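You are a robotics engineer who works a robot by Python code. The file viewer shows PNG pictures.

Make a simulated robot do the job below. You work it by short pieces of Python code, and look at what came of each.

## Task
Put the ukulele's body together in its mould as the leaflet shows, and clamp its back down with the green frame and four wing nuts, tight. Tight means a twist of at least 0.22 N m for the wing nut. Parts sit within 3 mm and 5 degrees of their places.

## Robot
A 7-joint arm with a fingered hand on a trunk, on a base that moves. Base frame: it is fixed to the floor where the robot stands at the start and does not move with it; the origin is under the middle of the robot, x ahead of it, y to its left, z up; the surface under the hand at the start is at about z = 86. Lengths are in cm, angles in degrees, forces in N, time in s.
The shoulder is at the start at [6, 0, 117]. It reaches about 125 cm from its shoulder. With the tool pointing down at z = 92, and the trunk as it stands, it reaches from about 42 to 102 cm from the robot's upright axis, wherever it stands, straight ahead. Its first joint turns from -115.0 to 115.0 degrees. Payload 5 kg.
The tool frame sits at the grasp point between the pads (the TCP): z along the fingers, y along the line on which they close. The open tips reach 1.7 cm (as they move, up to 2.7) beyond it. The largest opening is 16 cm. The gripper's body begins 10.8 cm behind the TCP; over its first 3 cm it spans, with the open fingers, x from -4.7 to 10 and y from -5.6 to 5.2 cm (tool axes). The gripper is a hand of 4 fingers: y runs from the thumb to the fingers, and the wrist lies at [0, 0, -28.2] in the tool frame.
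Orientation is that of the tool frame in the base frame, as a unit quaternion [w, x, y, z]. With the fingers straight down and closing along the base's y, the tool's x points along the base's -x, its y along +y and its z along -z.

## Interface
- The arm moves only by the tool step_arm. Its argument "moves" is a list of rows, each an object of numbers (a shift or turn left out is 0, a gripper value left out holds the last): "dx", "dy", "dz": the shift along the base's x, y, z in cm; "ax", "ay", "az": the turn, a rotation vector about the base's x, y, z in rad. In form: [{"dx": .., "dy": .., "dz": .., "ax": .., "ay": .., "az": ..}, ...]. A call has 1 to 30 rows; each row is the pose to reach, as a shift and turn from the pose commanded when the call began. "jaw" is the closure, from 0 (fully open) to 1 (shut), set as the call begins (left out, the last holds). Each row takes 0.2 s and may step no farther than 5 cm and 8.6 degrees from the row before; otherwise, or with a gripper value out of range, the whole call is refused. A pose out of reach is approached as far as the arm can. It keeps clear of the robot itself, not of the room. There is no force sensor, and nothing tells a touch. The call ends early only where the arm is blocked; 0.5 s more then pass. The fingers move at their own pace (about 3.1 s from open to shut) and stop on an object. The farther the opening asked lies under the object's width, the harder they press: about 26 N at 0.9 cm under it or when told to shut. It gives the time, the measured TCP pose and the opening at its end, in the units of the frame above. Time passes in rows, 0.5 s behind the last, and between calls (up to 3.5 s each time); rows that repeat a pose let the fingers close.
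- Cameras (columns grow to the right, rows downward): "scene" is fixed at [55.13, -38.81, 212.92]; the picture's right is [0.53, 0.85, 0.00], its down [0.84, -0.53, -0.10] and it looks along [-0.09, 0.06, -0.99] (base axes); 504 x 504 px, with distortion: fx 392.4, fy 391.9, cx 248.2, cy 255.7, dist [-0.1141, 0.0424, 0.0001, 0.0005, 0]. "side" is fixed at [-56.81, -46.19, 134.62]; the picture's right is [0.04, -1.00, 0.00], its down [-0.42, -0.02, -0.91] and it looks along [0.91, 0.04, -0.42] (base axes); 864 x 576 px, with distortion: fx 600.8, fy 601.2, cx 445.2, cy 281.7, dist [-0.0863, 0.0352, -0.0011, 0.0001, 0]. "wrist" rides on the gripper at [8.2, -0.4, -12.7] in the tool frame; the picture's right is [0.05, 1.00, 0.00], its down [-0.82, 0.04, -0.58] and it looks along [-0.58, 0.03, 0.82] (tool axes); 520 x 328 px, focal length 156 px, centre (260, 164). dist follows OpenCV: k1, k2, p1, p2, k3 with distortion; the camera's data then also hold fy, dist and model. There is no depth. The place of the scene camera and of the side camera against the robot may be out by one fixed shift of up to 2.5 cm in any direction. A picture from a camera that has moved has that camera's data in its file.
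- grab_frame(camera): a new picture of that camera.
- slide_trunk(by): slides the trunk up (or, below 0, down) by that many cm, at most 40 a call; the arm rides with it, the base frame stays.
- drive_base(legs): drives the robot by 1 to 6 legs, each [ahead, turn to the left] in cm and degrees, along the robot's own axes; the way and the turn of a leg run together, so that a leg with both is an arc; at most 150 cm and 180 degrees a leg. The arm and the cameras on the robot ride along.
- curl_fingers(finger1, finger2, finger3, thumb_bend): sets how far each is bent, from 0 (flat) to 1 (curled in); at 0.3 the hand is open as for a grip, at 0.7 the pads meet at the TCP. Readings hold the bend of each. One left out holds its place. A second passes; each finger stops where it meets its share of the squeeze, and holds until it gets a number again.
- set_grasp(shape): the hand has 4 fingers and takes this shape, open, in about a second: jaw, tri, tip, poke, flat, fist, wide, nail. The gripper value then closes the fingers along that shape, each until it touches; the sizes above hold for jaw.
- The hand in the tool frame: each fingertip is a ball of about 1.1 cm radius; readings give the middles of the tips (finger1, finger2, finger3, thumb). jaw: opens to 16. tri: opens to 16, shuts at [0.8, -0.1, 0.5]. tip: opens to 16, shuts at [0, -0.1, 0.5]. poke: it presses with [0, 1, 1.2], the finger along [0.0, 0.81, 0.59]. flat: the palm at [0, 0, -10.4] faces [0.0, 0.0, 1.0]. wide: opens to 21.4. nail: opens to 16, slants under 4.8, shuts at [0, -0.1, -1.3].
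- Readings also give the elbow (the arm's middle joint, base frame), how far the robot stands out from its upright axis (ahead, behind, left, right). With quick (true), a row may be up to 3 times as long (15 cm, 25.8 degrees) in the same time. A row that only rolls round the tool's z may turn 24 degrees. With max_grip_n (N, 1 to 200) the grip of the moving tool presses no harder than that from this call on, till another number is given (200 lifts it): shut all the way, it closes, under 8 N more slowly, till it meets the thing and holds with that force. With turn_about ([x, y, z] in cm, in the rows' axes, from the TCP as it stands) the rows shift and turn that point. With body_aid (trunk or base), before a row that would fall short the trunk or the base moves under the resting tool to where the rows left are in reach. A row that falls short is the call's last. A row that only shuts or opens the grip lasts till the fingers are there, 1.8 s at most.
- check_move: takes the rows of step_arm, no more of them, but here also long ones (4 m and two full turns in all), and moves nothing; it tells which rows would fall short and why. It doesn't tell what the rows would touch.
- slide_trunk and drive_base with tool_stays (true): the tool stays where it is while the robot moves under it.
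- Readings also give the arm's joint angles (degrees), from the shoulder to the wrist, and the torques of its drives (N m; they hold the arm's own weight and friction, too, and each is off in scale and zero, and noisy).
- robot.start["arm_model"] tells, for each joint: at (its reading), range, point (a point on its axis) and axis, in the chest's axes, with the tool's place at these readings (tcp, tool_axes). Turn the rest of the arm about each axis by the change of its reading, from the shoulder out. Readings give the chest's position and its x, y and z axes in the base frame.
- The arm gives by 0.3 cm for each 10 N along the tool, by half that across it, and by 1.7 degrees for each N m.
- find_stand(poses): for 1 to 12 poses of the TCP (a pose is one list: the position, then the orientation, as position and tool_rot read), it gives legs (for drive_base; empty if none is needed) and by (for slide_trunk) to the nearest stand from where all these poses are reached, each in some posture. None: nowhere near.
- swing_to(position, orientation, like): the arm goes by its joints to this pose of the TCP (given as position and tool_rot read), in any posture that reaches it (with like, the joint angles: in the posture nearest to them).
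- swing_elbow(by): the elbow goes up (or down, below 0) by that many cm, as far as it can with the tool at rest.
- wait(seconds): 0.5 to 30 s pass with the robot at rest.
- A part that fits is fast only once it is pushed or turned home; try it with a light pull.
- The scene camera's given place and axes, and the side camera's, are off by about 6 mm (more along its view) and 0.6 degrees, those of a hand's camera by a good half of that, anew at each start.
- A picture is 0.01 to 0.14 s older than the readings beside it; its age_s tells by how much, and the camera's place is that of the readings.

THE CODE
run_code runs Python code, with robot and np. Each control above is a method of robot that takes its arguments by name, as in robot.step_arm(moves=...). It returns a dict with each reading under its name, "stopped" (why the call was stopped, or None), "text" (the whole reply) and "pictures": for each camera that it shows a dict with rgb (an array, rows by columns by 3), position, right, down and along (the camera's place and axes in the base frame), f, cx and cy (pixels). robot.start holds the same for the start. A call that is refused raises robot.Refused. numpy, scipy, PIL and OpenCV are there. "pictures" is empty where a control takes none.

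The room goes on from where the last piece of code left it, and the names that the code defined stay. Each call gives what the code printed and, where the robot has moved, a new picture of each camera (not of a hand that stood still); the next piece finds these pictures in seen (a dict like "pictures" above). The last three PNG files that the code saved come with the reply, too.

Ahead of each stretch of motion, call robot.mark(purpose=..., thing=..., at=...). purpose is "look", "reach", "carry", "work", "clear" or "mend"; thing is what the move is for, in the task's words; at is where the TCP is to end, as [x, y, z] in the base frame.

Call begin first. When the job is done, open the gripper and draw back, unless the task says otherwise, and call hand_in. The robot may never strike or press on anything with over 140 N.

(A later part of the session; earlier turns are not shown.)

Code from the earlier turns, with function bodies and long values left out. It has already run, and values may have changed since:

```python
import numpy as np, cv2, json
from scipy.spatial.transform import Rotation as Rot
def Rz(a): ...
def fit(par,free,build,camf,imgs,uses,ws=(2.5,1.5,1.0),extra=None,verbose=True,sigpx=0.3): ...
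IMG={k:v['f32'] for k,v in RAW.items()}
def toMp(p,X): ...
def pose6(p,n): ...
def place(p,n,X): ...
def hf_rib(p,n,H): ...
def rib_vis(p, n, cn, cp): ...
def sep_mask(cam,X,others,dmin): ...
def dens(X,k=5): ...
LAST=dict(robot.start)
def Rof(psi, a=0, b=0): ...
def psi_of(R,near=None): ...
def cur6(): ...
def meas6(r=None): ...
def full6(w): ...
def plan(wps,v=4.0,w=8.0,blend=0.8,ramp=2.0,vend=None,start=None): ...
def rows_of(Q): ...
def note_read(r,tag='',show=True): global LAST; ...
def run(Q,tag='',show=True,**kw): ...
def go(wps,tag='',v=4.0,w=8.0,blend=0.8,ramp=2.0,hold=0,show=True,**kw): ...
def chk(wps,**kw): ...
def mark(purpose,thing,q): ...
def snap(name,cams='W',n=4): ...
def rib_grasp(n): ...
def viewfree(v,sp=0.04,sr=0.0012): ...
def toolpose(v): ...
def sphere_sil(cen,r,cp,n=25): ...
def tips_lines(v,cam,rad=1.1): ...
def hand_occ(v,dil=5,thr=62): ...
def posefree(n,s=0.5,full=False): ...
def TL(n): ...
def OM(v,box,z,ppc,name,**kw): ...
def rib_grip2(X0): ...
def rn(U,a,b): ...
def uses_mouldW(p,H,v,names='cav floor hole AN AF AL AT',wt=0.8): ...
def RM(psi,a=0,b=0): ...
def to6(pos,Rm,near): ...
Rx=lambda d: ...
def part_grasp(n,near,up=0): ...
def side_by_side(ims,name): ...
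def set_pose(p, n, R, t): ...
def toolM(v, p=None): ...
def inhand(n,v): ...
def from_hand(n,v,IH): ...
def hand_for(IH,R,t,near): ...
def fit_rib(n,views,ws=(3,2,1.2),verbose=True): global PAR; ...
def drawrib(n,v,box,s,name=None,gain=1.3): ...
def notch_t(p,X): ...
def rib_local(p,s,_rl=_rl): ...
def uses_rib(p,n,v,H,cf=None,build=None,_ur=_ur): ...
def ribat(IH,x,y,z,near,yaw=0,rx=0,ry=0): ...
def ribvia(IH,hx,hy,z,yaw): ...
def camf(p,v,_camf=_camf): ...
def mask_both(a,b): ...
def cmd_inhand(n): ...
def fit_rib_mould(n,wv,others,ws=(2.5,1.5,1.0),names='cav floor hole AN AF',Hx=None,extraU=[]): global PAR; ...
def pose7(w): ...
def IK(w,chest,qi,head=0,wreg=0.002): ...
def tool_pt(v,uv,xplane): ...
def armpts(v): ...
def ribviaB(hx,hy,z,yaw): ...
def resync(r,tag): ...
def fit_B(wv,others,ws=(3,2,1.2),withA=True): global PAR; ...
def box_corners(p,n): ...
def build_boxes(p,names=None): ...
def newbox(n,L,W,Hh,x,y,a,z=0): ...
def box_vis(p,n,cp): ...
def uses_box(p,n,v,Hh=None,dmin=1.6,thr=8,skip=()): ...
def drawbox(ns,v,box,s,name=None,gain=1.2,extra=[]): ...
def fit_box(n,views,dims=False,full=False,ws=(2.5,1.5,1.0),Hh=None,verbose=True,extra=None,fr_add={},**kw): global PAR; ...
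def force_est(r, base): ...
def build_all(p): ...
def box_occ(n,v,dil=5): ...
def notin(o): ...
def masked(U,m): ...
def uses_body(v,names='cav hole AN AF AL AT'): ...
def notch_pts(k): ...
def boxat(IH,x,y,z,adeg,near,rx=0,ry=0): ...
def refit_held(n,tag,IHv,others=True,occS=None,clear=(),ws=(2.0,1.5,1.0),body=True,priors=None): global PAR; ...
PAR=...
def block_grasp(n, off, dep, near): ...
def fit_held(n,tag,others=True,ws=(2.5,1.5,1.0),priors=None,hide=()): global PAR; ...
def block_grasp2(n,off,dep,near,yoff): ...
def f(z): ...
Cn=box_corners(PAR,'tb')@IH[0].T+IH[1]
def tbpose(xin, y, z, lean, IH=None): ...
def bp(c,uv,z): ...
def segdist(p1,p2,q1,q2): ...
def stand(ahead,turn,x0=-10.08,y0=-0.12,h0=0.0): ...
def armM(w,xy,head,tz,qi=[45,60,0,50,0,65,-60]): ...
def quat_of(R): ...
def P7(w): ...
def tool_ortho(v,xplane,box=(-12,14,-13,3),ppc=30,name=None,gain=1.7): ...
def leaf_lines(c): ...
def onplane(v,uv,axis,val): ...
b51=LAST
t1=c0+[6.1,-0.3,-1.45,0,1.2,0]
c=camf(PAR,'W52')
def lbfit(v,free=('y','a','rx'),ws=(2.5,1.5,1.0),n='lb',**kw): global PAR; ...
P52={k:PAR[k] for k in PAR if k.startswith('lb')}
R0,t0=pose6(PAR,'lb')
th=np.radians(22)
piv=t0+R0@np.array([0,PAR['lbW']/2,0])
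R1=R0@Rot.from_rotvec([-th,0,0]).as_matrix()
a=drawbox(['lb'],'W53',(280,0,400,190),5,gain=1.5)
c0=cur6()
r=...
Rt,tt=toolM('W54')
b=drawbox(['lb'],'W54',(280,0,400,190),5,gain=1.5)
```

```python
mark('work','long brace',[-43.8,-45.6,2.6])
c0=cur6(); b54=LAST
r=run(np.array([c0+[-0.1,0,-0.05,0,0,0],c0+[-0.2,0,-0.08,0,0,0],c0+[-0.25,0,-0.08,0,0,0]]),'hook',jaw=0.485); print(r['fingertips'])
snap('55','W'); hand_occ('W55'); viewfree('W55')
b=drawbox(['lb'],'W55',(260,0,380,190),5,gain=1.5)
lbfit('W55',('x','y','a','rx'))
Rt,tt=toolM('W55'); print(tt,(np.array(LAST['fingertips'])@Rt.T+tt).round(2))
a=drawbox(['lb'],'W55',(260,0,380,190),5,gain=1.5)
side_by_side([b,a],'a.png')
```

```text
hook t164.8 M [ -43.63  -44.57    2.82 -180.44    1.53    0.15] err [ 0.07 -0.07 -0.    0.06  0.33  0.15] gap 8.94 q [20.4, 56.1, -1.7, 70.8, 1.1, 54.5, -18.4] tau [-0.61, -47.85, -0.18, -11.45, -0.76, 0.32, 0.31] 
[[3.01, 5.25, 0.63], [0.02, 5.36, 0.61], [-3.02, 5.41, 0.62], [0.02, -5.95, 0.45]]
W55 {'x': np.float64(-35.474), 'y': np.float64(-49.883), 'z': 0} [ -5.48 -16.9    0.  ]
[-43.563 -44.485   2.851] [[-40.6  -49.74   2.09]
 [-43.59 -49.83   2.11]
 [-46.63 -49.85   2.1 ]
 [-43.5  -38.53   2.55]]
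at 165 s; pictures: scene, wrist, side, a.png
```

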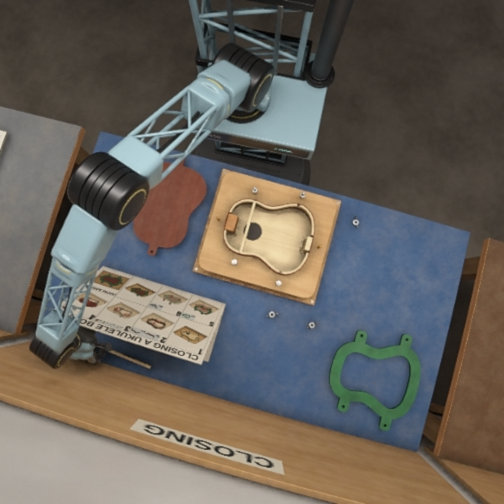

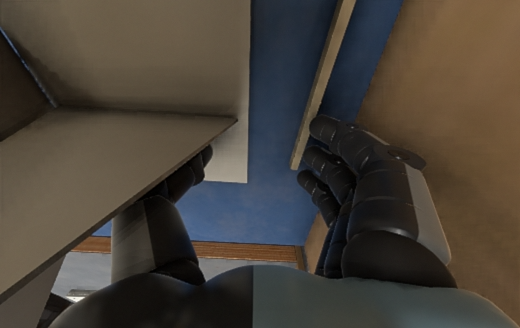

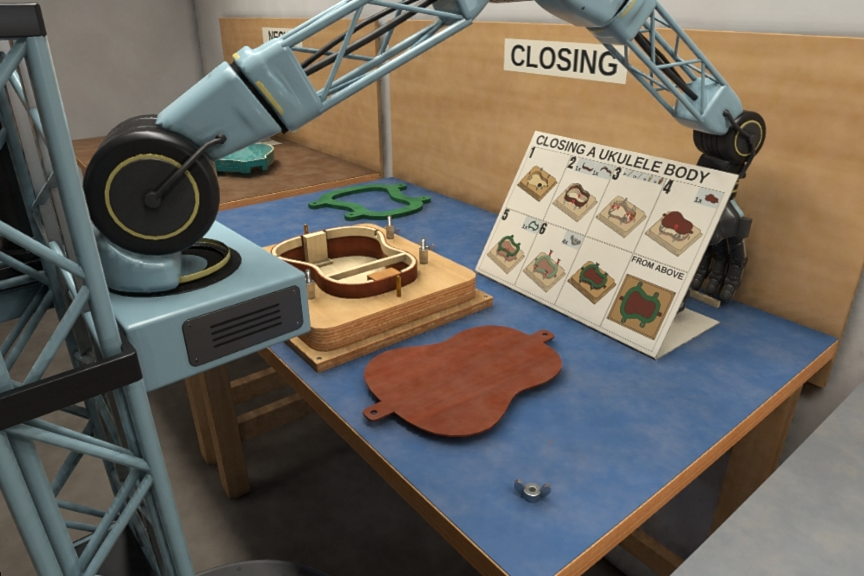

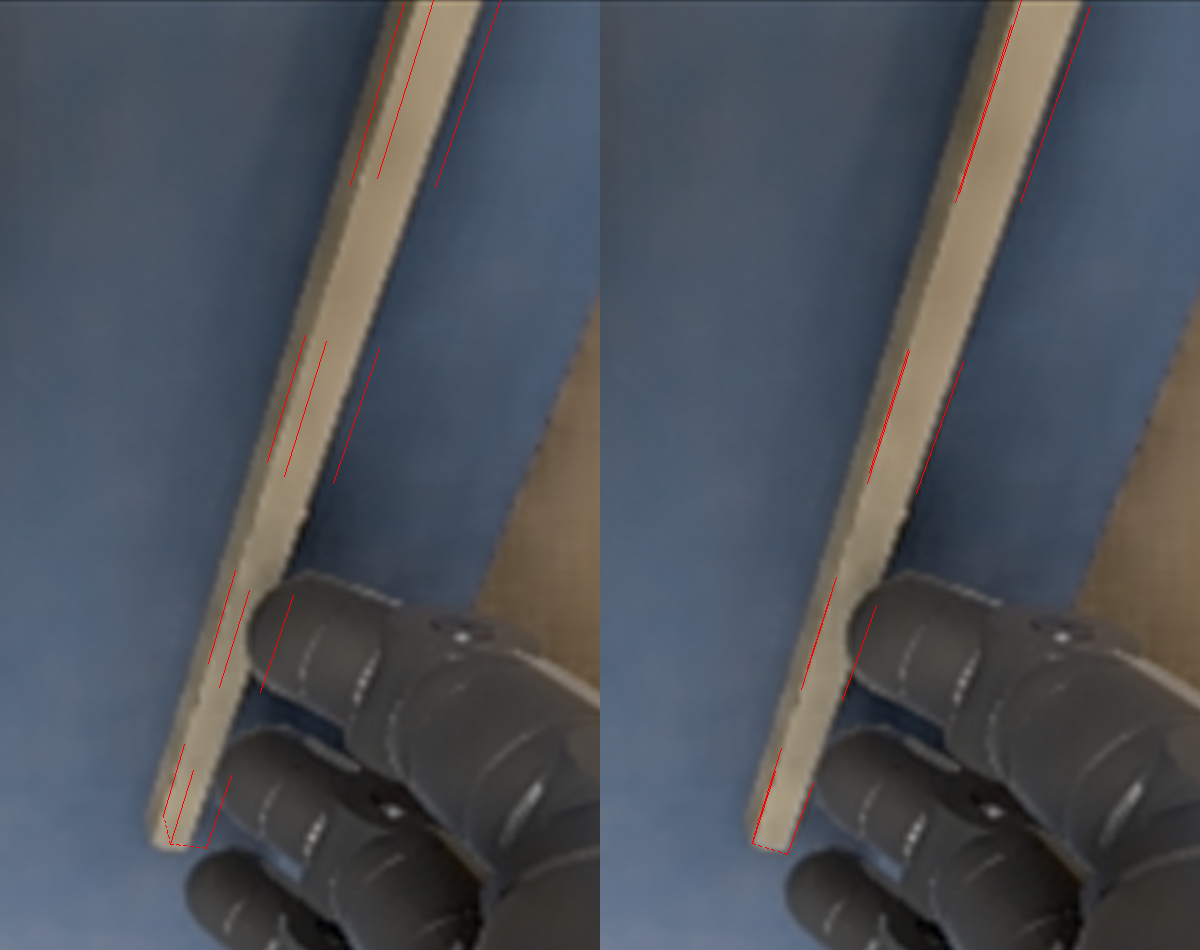

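```python
def lb_from_contact(n='lb',dyaw=0,dax=0):
    R,t=pose6(PAR,n); e=t+R@np.array([PAR[n+'L']/2,0,0]); a=PAR[n+'a']+np.radians(dyaw); u=np.array([np.cos(a),np.sin(a),0])
    t=e-u*(PAR[n+'L']/2+dax); PAR.update({n+'x':t[0],n+'y':t[1],n+'a':a,n+'rx':0.0,n+'ry':0.0,n+'z':0.0})
PAR.update(lbx=-35.275,lby=-49.738,lba=np.radians(-4.37),lbrx=0)
lb_from_contact(dyaw=-1.2,dax=0.2)
lbfit('W55',('x','y','a'),ws=(1.5,1.0)); lbfit('W55',('x','y','a','rx'),ws=(1.0,))
b=drawbox(['lb'],'W55',(260,0,380,190),5,gain=1.5)
c0=cur6()
r=run(np.array([c0+[-0.45,0,0,0,0,0],c0+[-0.9,0,0,-0.7,0,0],c0+[-1.2,0,0,-1.5,0,0]]),'draw',jaw=0.60); print(r['fingertips'])
snap('56','W'); hand_occ('W56'); viewfree('W56')
lb_from_contact(dyaw=-3.2,dax=0.7)
Rt,tt=toolM('W56'); print(tt,(np.array(LAST['fingertips'])@Rt.T+tt).round(2))
a=drawbox(['lb'],'W56',(260,0,380,190),5,gain=1.5)
side_by_side([b,a],'a.png')
```

```text
W55 {'x': np.float64(-35.389), 'y': np.float64(-49.465), 'z': 0.0} [-5.2  0.   0. ]
W55 {'x': np.float64(-35.39), 'y': np.float64(-49.469), 'z': 0.0} [-5.2  -0.25  0.  ]
draw t166.0 M [ -44.97  -44.61    2.69 -181.93    1.55   -0.13] err [-0.07 -0.11 -0.13  0.07  0.35 -0.13] gap 6.41 q [21.1, 56.6, -1.9, 69.8, 1.4, 55.1, -18.1] tau [-1.73, -46.96, 0.58, -11.54, -0.74, 0.44, 0.24] 
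[[3.05, 4.29, 0.57], [0.01, 4.32, 0.66], [-2.98, 4.35, 0.56], [0.0, -4.45, 0.39]]
[-44.788 -44.572   2.775] [[-41.87 -48.93   2.1 ]
 [-44.91 -48.87   2.  ]
 [-47.9  -48.81   2.1 ]
 [-44.65 -40.12   2.5 ]]
at 166 s; pictures: scene, wrist, side, a.png
```

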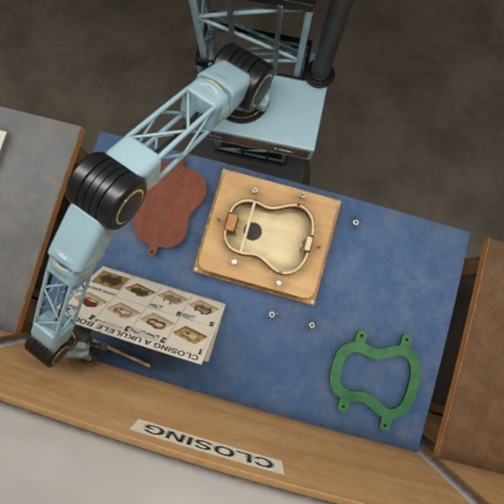

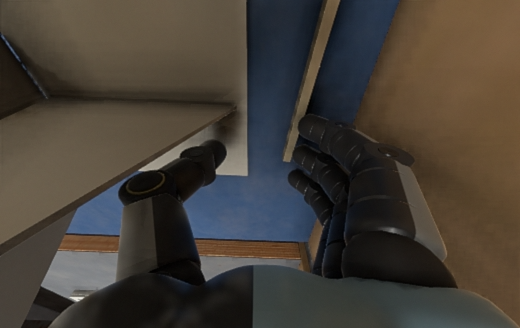

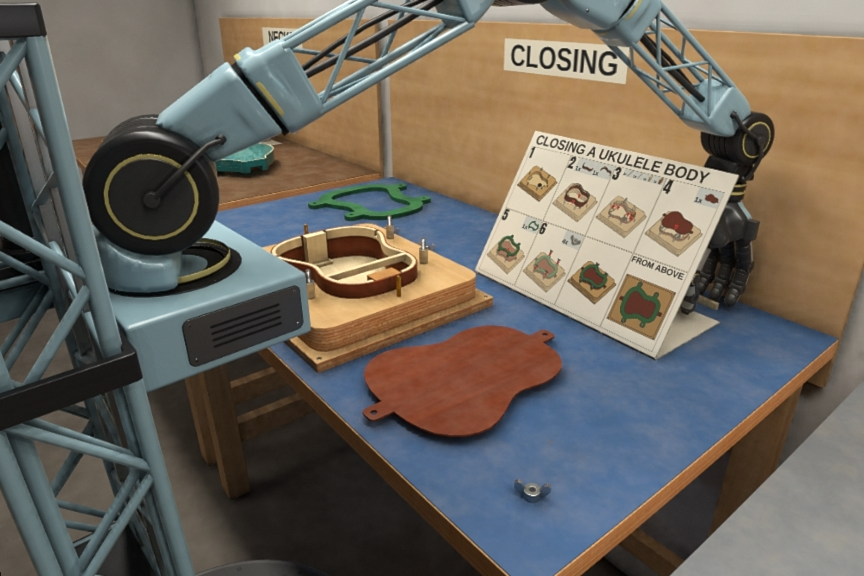

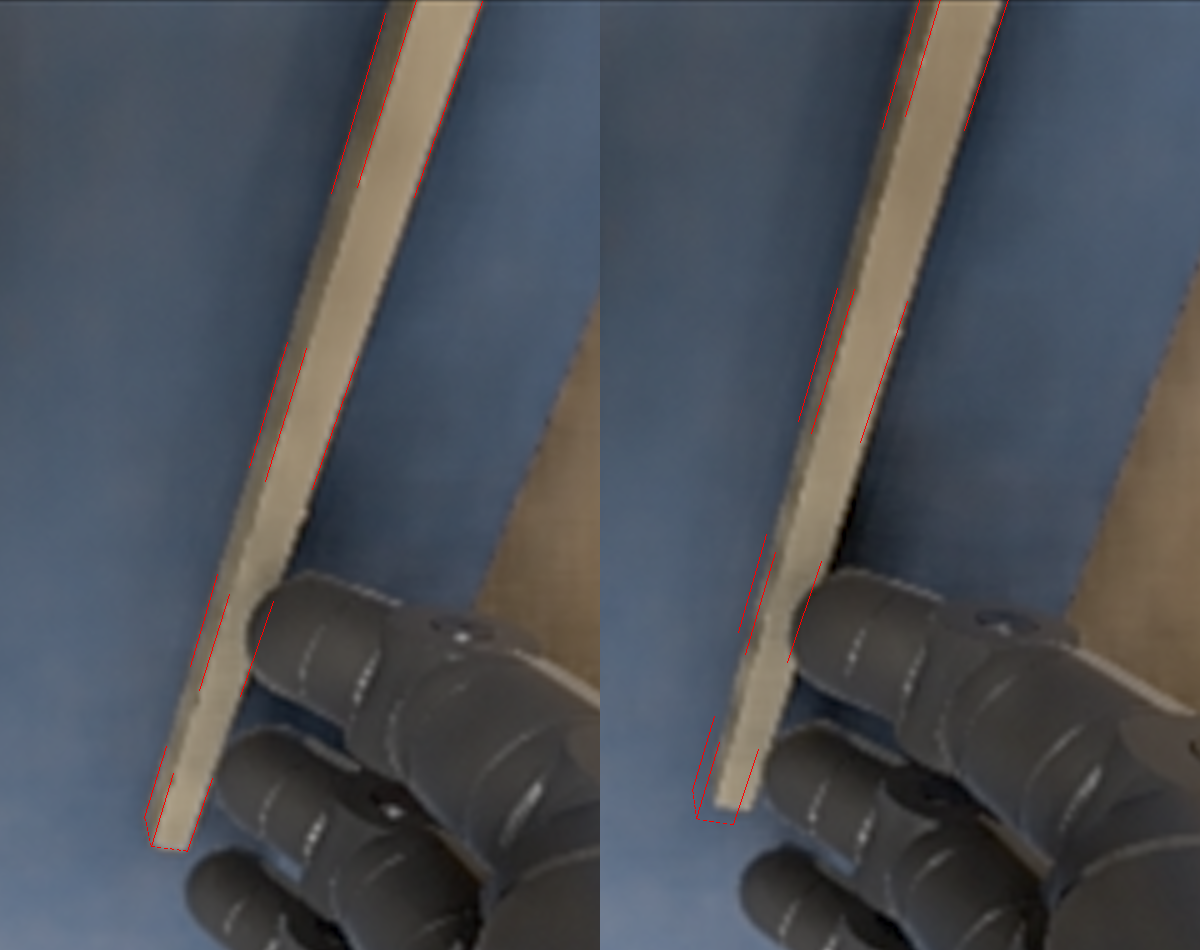

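```python
PAR.update(lbx=-35.39,lby=-49.469,lba=np.radians(-5.2),lbrx=0); lb_from_contact(dyaw=-2.3,dax=0.25)
lbfit('W56',('x','y','a'),ws=(2,1.5,1.0)); lbfit('W56',('x','y','a','rx'),ws=(1.0,))
b=drawbox(['lb'],'W56',(250,0,370,190),5,gain=1.5)
c0=cur6()
r=run(np.array([c0+[0.05,0,0.03,-1,0,0],c0+[0.1,0,0.05,-2,0,0],c0+[0.15,0,0.05,-3,0,0],c0+[0.15,0,0.05,-3.5,0,0]]),'draw2',jaw=0.79); print(r['fingertips'])
snap('57','W'); hand_occ('W57'); viewfree('W57')
lb_from_contact(dyaw=-5.3,dax=0.0)
Rt,tt=toolM('W57'); print(tt,(np.array(LAST['fingertips'])@Rt.T+tt).round(2))
a=drawbox(['lb'],'W57',(230,0,350,190),5,gain=1.5)
side_by_side([b,a],'a.png')
```

```text
W56 {'x': np.float64(-35.586), 'y': np.float64(-48.828), 'z': 0.0} [-6.91  0.    0.  ]
W56 {'x': np.float64(-35.586), 'y': np.float64(-48.827), 'z': 0.0} [-6.91  0.13  0.  ]
draw2 t167.3 M [ -44.69  -44.45    2.82 -185.19    1.55   -0.17] err [ 0.06  0.05 -0.05  0.31  0.35 -0.17] gap 3.43 q [20.6, 56.5, -2.6, 70.0, 2.3, 55.0, -15.0] tau [-1.38, -47.4, 1.0, -11.68, -0.74, 0.26, 0.14] 
[[2.97, 2.79, 0.63], [0.02, 2.8, 0.58], [-3.02, 2.86, 0.59], [0.02, -2.78, 0.39]]
[-44.612 -44.692   2.872] [[-41.9  -47.72   2.17]
 [-44.84 -47.47   2.22]
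 [-47.87 -47.25   2.21]
 [-44.34 -41.92   2.55]]
at 167 s; pictures: scene, wrist, side, a.png
```

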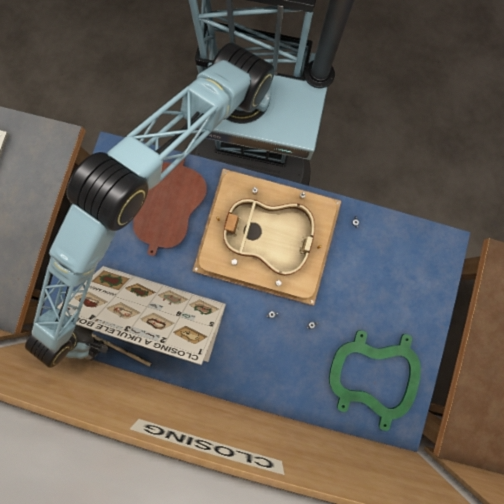

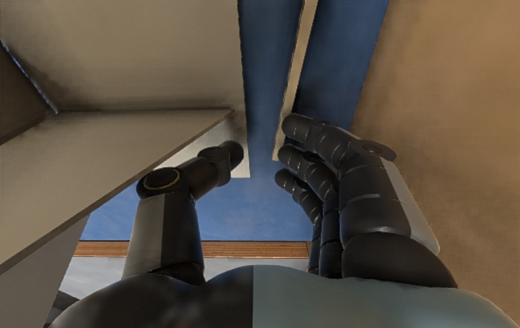

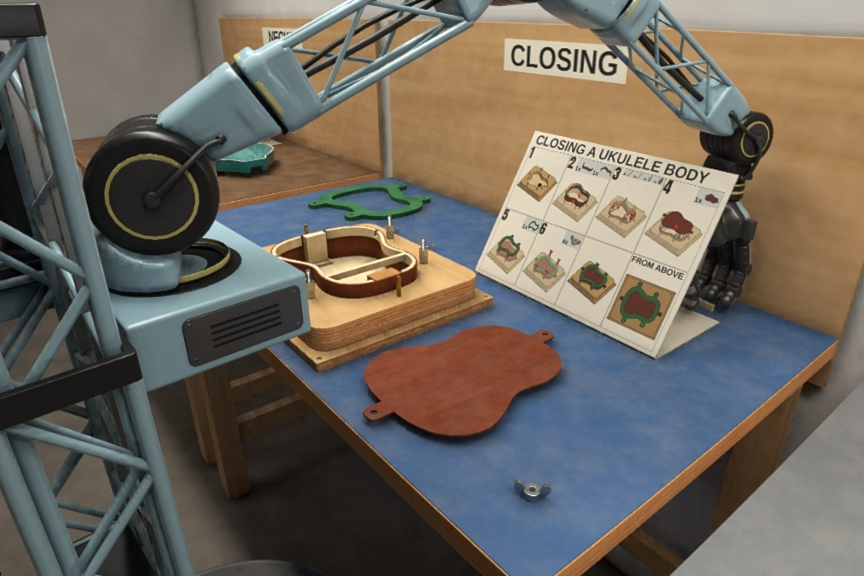

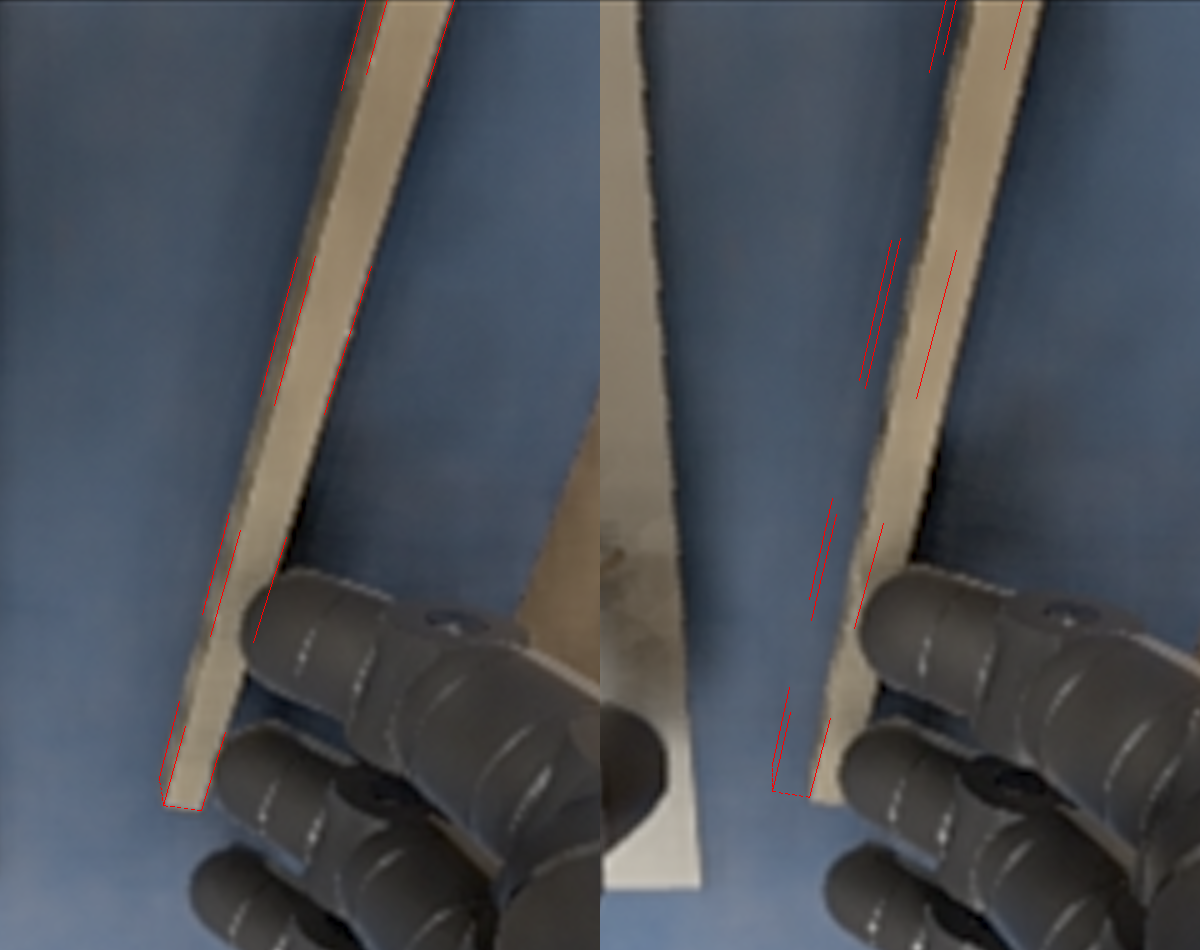

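```python
lb_from_contact(dyaw=2.3,dax=0.1)
lbfit('W57',('x','y','a'),ws=(2.5,1.5,1.0)); lbfit('W57',('x','y','a','rx'),ws=(1.0,))
C=toMp(PAR,place(PAR,'lb',box_corners(PAR,'lb'))); print(C[:4].round(2))
print((C-tt)@Rt)
c=camf(PAR,'W57')
drawbox(['lb'],'W57',(180,60,360,200),7,'a.png',gain=1.5,extra=[(l,(0,255,0)) for l in tips_lines('W57',c,0.95)])
```

```text
W57 {'x': np.float64(-35.618), 'y': np.float64(-48.397), 'z': 0.0} [-10.3   0.    0. ]
W57 {'x': np.float64(-35.607), 'y': np.float64(-48.295), 'z': 0.0} [-9.54  0.02  0.  ]
[[-46.37 -46.91  -0.  ]
 [-24.98 -50.51  -0.  ]
 [-46.23 -46.08   0.  ]
 [-24.84 -49.68   0.  ]]
[[-1.554  2.441  2.81 ]
 [20.07   4.104  2.776]
 [-1.49   1.604  2.831]
 [20.135  3.267  2.797]
 [-1.554  2.412  1.662]
 [20.071  4.075  1.628]
 [-1.489  1.576  1.683]
 [20.135  3.239  1.649]]
at 167 s; pictures: a.png
```

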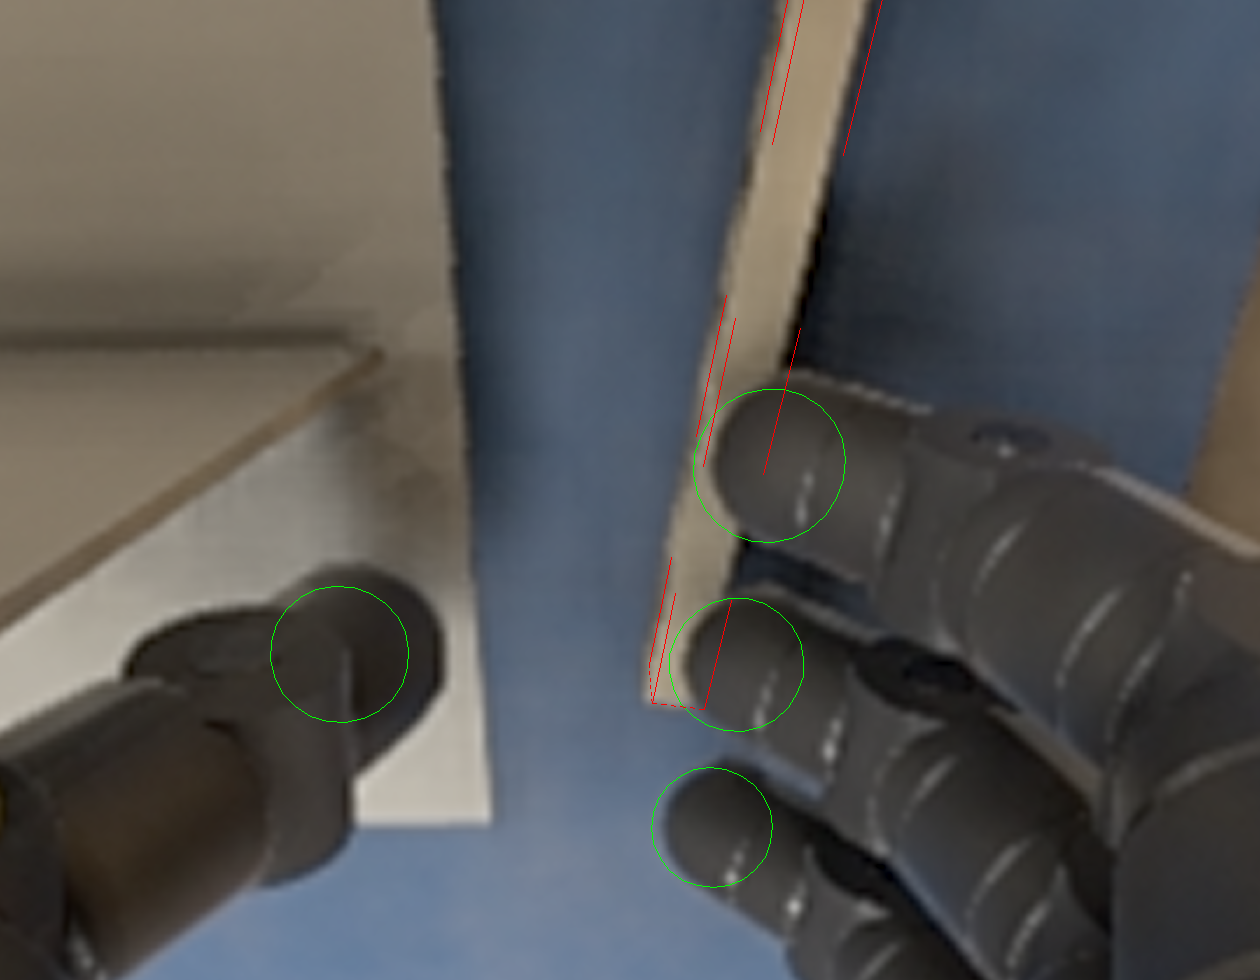

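```python
c0=cur6()
Q=np.array([c0,c0+[0,0,0,-1,0,0],c0+[0,-0.1,0,-2.5,0,0],c0+[0.05,-0.55,0,-4.5,0,0],c0+[0.1,-1.0,-0.1,-6.5,-0.4,0],c0+[0.1,-1.1,-0.4,-6.5,-0.8,0],c0+[0.1,-1.1,-0.62,-6.5,-0.8,0],c0+[0.1,-1.1,-0.62,-6.5,-0.8,0]])
r=run(Q,'straddle',jaw=0.875); print(r['fingertips'])
snap('58','W'); hand_occ('W58'); viewfree('W58')
PAR['lby']+=0.1; lb_from_contact(dyaw=-2.7,dax=0.0)
Rt,tt=toolM('W58'); print(tt,(np.array(LAST['fingertips'])@Rt.T+tt).round(2))
c=camf(PAR,'W58')
drawbox(['lb'],'W58',(180,0,360,200),5.5,'a.png',gain=1.5,extra=[(l,(0,255,0)) for l in tips_lines('W58',c,0.95)])
```

```text
straddle t169.6 M [ -44.58  -45.54    2.05 -192.01    0.92    0.05] err [ 0.07  0.06 -0.2  -0.01  0.52  0.05] gap 2.04 q [19.6, 57.8, -4.0, 68.2, 3.9, 55.1, -8.9] tau [-0.34, -47.93, 0.0, -11.66, -0.63, 0.37, 0.1] 
[[3.01, 2.07, 0.59], [-0.02, 2.08, 0.65], [-2.98, 2.04, 0.52], [0.01, -2.35, 0.4]]
[-44.468 -45.617   2.176] [[-41.95 -48.25   1.55]
 [-44.91 -47.64   1.49]
 [-47.8  -46.99   1.62]
 [-43.97 -43.31   1.82]]
at 170 s; pictures: scene, wrist, side, a.png
```

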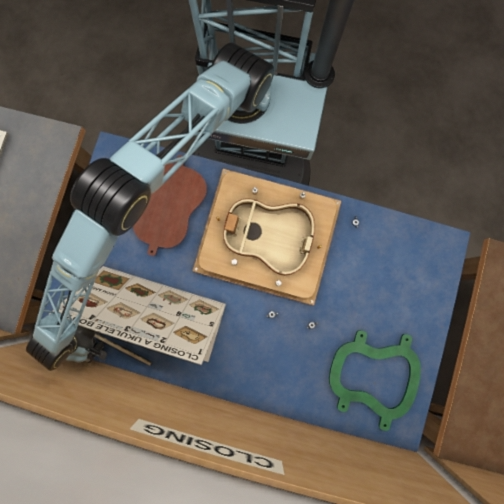

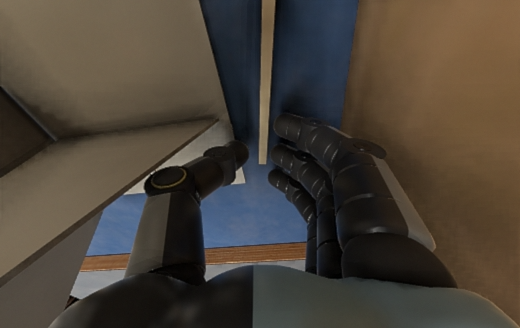

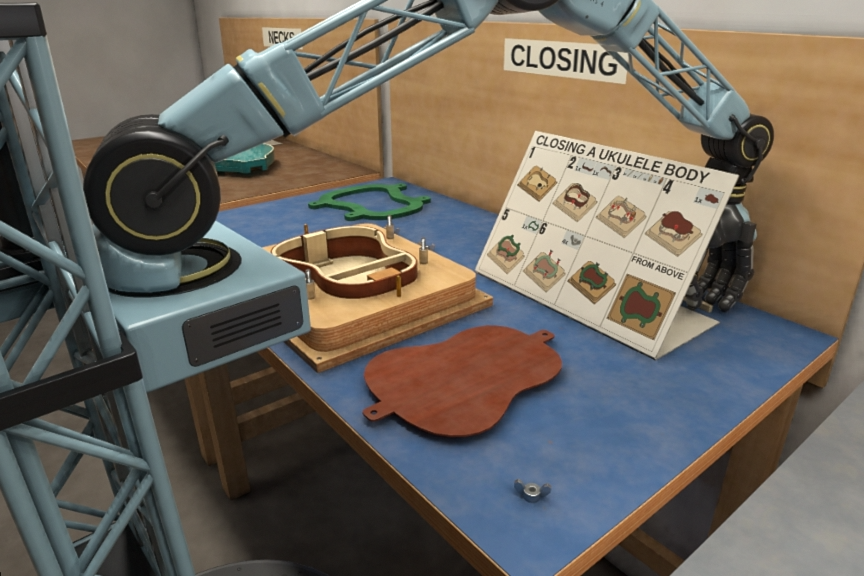

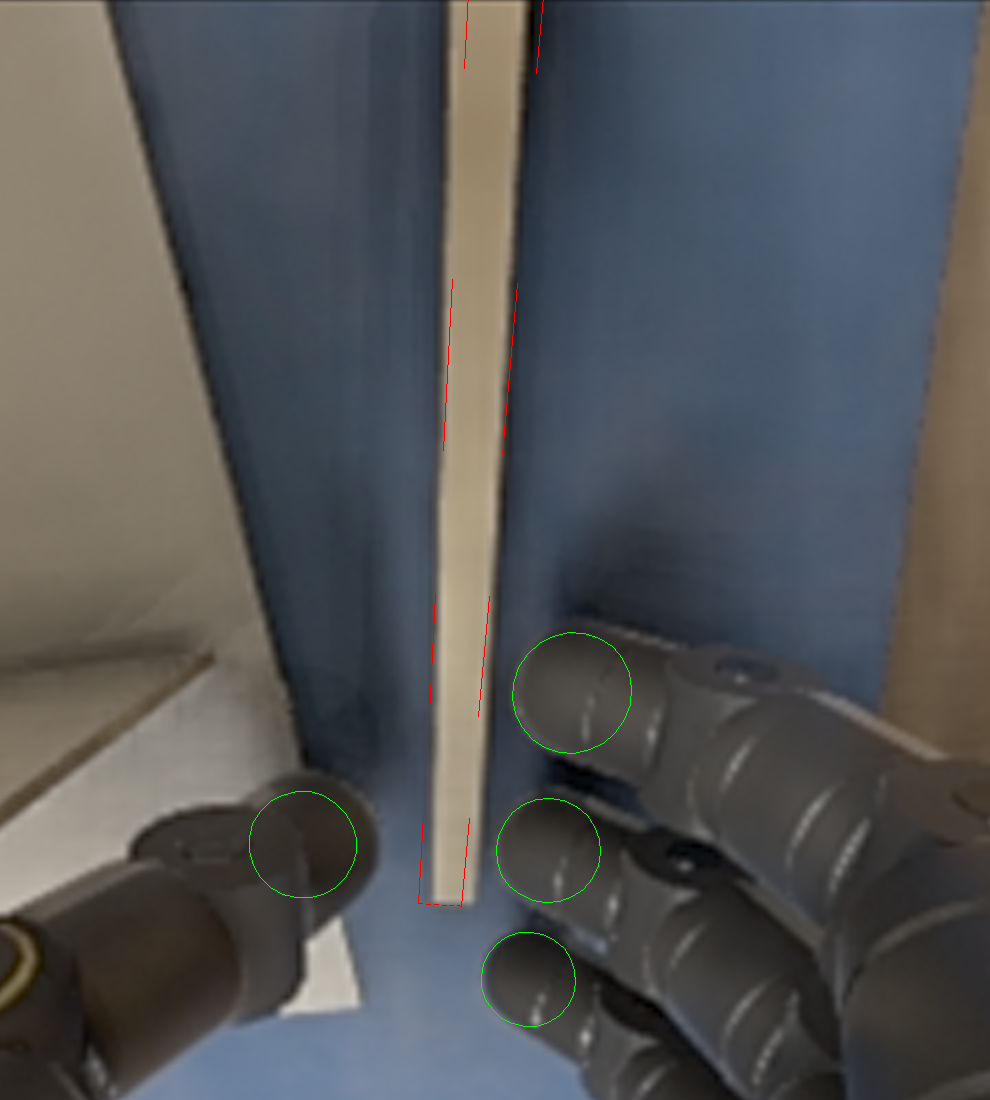

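```python
lbfit('W58',('x','y','a'),ws=(3,2,1.0))
C=toMp(PAR,place(PAR,'lb',box_corners(PAR,'lb'))); print(((C-tt)@Rt)[4:].round(2))
c0=cur6(); b58=LAST
c1=c0+[-0.03,-0.36,0.05,1.2,0,0]
r=run(np.array([c1]),'centre')
r=run(np.array([c1,c1]),'pinch end',jaw=0.988,max_grip_n=8); print(r['fingertips'],force_est(r,b58).round(1))
snap('59','W'); hand_occ('W59'); viewfree('W59')
c=camf(PAR,'W59')
drawbox(['lb'],'W59',(180,0,360,200),5.5,'a.png',gain=1.5,extra=[(l,(0,255,0)) for l in tips_lines('W59',c,0.95)])
```

```text
W58 {'x': np.float64(-35.39), 'y': np.float64(-47.507), 'z': 0.0} [-9.67  0.    0.  ]
[[-1.55  0.84  1.01]
 [20.13  0.    1.03]
 [-1.58 -0.    1.03]
 [20.09 -0.84  1.04]]
centre t170.3 M [ -44.67  -45.9     2.18 -190.81    0.51   -0.25] err [ 0.01  0.06 -0.12 -0.01  0.11 -0.25] gap 2.04 q [19.9, 57.8, -3.6, 68.0, 3.9, 54.8, -10.0] tau [-1.09, -47.84, -0.99, -12.65, -0.49, 0.32, 0.2] 
pinch end t171.8 M [ -44.73  -46.      2.37 -190.92    0.51   -0.25] err [-0.05 -0.04  0.07 -0.12  0.11 -0.25] gap 0.01 q [19.9, 57.9, -3.6, 67.8, 3.9, 54.9, -9.9] tau [-0.6, -46.17, 0.22, -11.98, -0.64, 0.46, 0.15] 
[[3.0, 0.91, 0.59], [-0.03, 0.95, 0.62], [-2.97, 0.7, 0.6], [-0.02, -1.01, 0.27]] [-0.2 -0.2  1.2]
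at 172 s; pictures: scene, wrist, side, a.png
```

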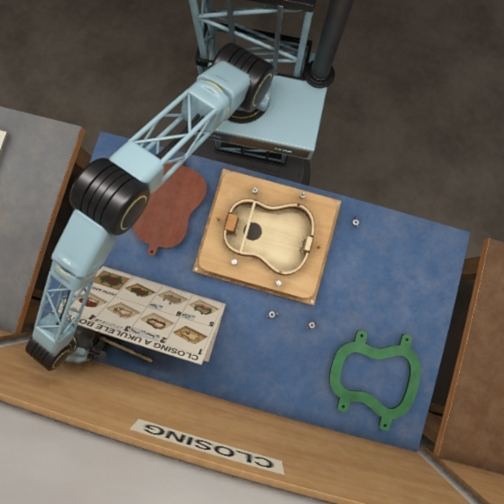

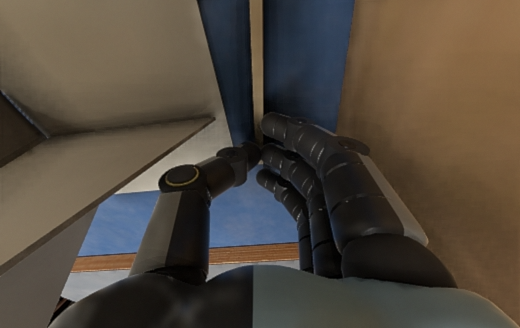

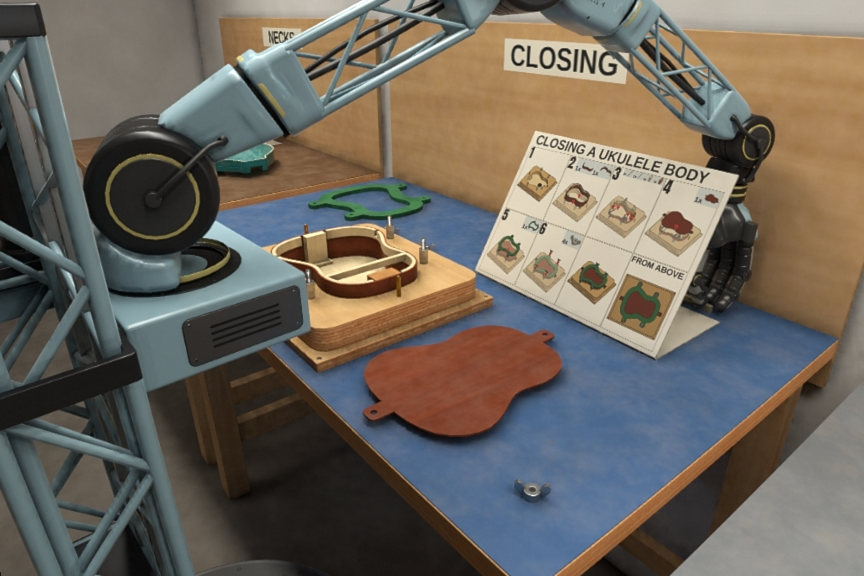

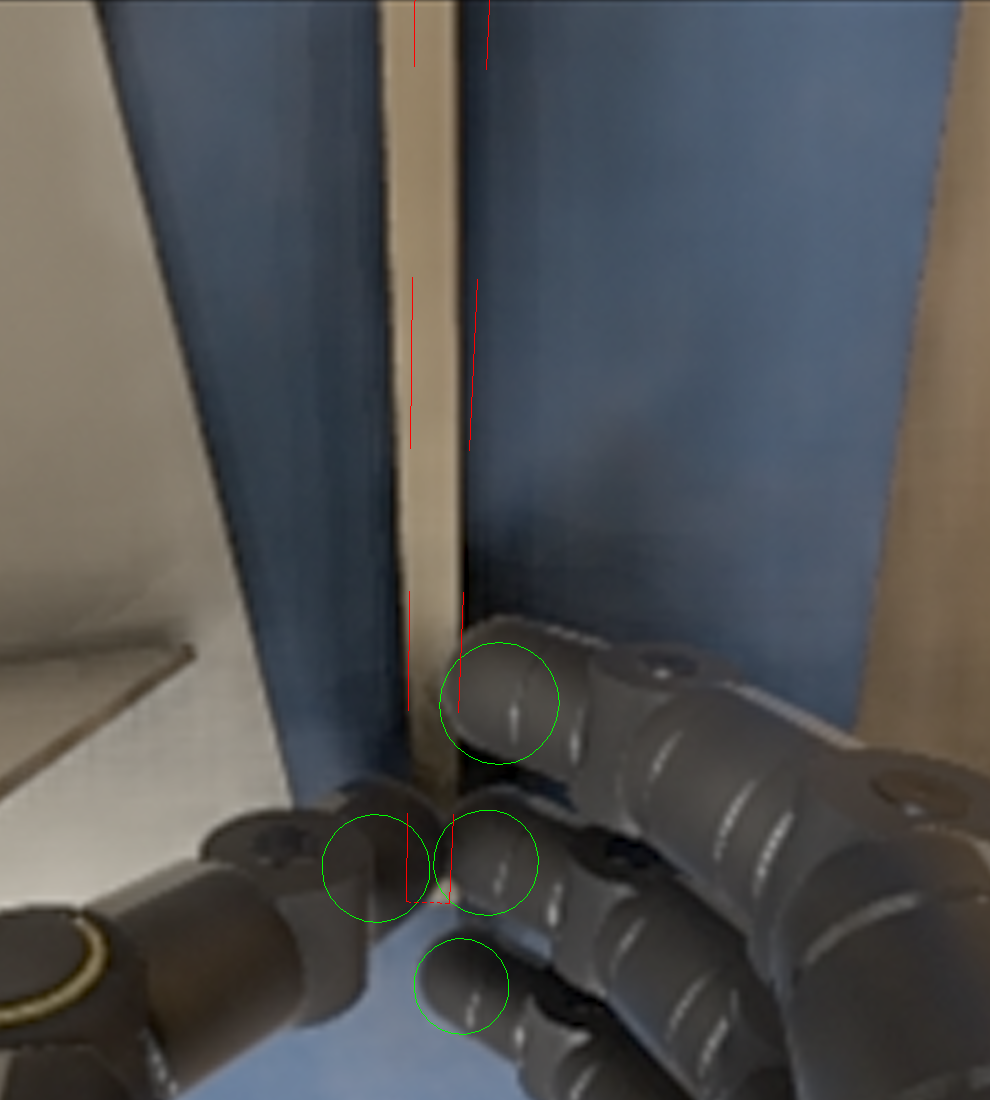

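```python
lb_prev={k:PAR[k] for k in PAR if k.startswith('lb')}
PAR['lba']+=np.radians(2.2); PAR['lby']+=0.35
lbfit('W59',('y','a'),ws=(3,2,1.0))
IHlb=inhand('lb','W59'); print(IHlb)
mark('work','long brace',[-59,-35,2.1])
c0=cur6(); b59=LAST
Q=np.array([c0+[0,0,-0.15,0,0,0],c0+[-0.5,0.07,-0.17,0,0,0],c0+[-1.5,0.2,-0.17,0,0,0],c0+[-2.7,0.38,-0.17,0,0,0],c0+[-3.6,0.5,-0.17,0,0,0],c0+[-4,0.56,-0.17,0,0,0]])
r=run(Q,'drag1'); print(r['fingertips'],force_est(r,b58).round(1))
snap('60','WC'); hand_occ('W60'); viewfree('W60')
from_hand('lb','W60',IHlb)
a=drawbox(['lb'],'W60',(180,0,360,200),4.5,gain=1.5)
Cn=toMp(PAR,place(PAR,'lb',box_corners(PAR,'lb')))
b=OM('C60',(-60,-20,-56,-36),1.0,22,None,step=4,gain=1.3,lines=[([tuple(Cn[i,:2]) for i in (4,5,7,6,4)],(255,0,0))])
side_by_side([a,b],'a.png')
```

```text
Traceback (most recent call last):
  File "code113", line 4, in <module>
    lbfit('W59',('y','a'),ws=(3,2,1.0))
    ~~~~~^^^^^^^^^^^^^^^^^^^^^^^^^^^^^^
  File "code105", line 14, in lbfit
    PAR,sd,meas=fit(PAR,fr,lambda p:build_boxes(p,[n]),camf,IMG,U,ws=(w,),verbose=False)
                ~~~^^^^^^^^^^^^^^^^^^^^^^^^^^^^^^^^^^^^^^^^^^^^^^^^^^^^^^^^^^^^^^^^^^^^^
  File "code11", line 47, in fit
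    s=least_squares(res,np.array([par[k] for k in keys],float),x_scale=sg,max_nfev=30)
  File "code11", line 43, in res
    r=np.concatenate(r); r=np.sign(r)*np.sqrt(np.log1p(r*r))
ValueError: need at least one array to concatenate
at 172 s; pictures: none, as the robot has not moved
```

```python
def band(v,rows,c0_,hw=14,z=1.17):
    im=IMG[v]; s=im[...,0]-0.6*im[...,2]; out=[]
    for r_ in rows:
        p=s[r_-1:r_+2,int(c0_-hw):int(c0_+hw)].mean(0); lo=np.percentile(p,15); th=(lo+p.max())/2; j=p.argmax(); a=j; b=j
        while a>0 and p[a]>th: a-=1
        while b<len(p)-1 and p[b]>th: b+=1
        xa=a+(th-p[a])/(p[a+1]-p[a]); xb=b-(th-p[b])/(p[b-1]-p[b])
        A=onplane(v,(int(c0_-hw)+xa,r_),2,z); B=onplane(v,(int(c0_-hw)+xb,r_),2,z); out.append(np.r_[(A+B)[:2]/2,np.linalg.norm(A-B)]); c0_=int(c0_-hw)+(xa+xb)/2
    return np.array(out)
def set_from_band(v,B,xend_tool=None,n='lb'):
    m=B[:,:2].mean(0); u=np.linalg.svd(B[:,:2]-m)[2][0]; a0=PAR[n+'a']; u=u*np.sign(u@[np.cos(a0),np.sin(a0)])
    t=np.array([PAR[n+'x'],PAR[n+'y']]); t=m+u*((t-m)@u); PAR.update({n+'x':t[0],n+'y':t[1],n+'a':np.arctan2(u[1],u[0])})
    print(v,'centre',t.round(2),'yaw',np.degrees(PAR[n+'a']).round(2),'width',B[:,2].mean().round(2))
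PAR.update(lb_prev)
set_from_band('W59',band('W59',range(4,100,8),256))
IHlb=inhand('lb','W59'); print(IHlb[1], np.degrees(np.arctan2(IHlb[0][1,0],IHlb[0][0,0])))
mark('work','long brace',[-59,-35,2.1])
c0=cur6(); b59=LAST
Q=np.array([c0+[0,0,-0.15,0,0,0],c0+[-0.5,0.07,-0.17,0,0,0],c0+[-1.5,0.2,-0.17,0,0,0],c0+[-2.7,0.38,-0.17,0,0,0],c0+[-3.6,0.5,-0.17,0,0,0],c0+[-4,0.56,-0.17,0,0,0]])
r=run(Q,'drag1'); print(r['fingertips'],force_est(r,b58).round(1))
snap('60','WC'); hand_occ('W60'); viewfree('W60')
from_hand('lb','W60',IHlb)
a=drawbox(['lb'],'W60',(180,0,360,200),4.5,gain=1.5)
Cn=toMp(PAR,place(PAR,'lb',box_corners(PAR,'lb')))
b=OM('C60',(-60,-20,-56,-36),1.0,22,None,step=4,gain=1.3,lines=[([tuple(Cn[i,:2]) for i in (4,5,7,6,4)],(255,0,0))])
side_by_side([a,b],'a.png')
```

```text
W59 centre [-35.35 -47.19] yaw -6.97 width 0.85
[ 9.172 -0.653  2.256] -3.983489910124052
drag1 t173.4 M [ -48.63  -45.56    2.36 -190.81    0.36   -0.31] err [ 0.05 -0.16  0.23 -0.01 -0.04 -0.31] gap 0.01 q [22.7, 59.0, -3.5, 65.5, 3.8, 56.1, -12.5] tau [-1.04, -45.03, 0.15, -10.37, -0.83, 0.22, 0.24] 
[[3.0, 0.91, 0.59], [-0.03, 0.95, 0.62], [-3.0, 0.58, 0.49], [-0.02, -1.01, 0.27]] [-0.6 -0.1  3.6]
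at 173 s; pictures: scene, wrist, side, a.png
```

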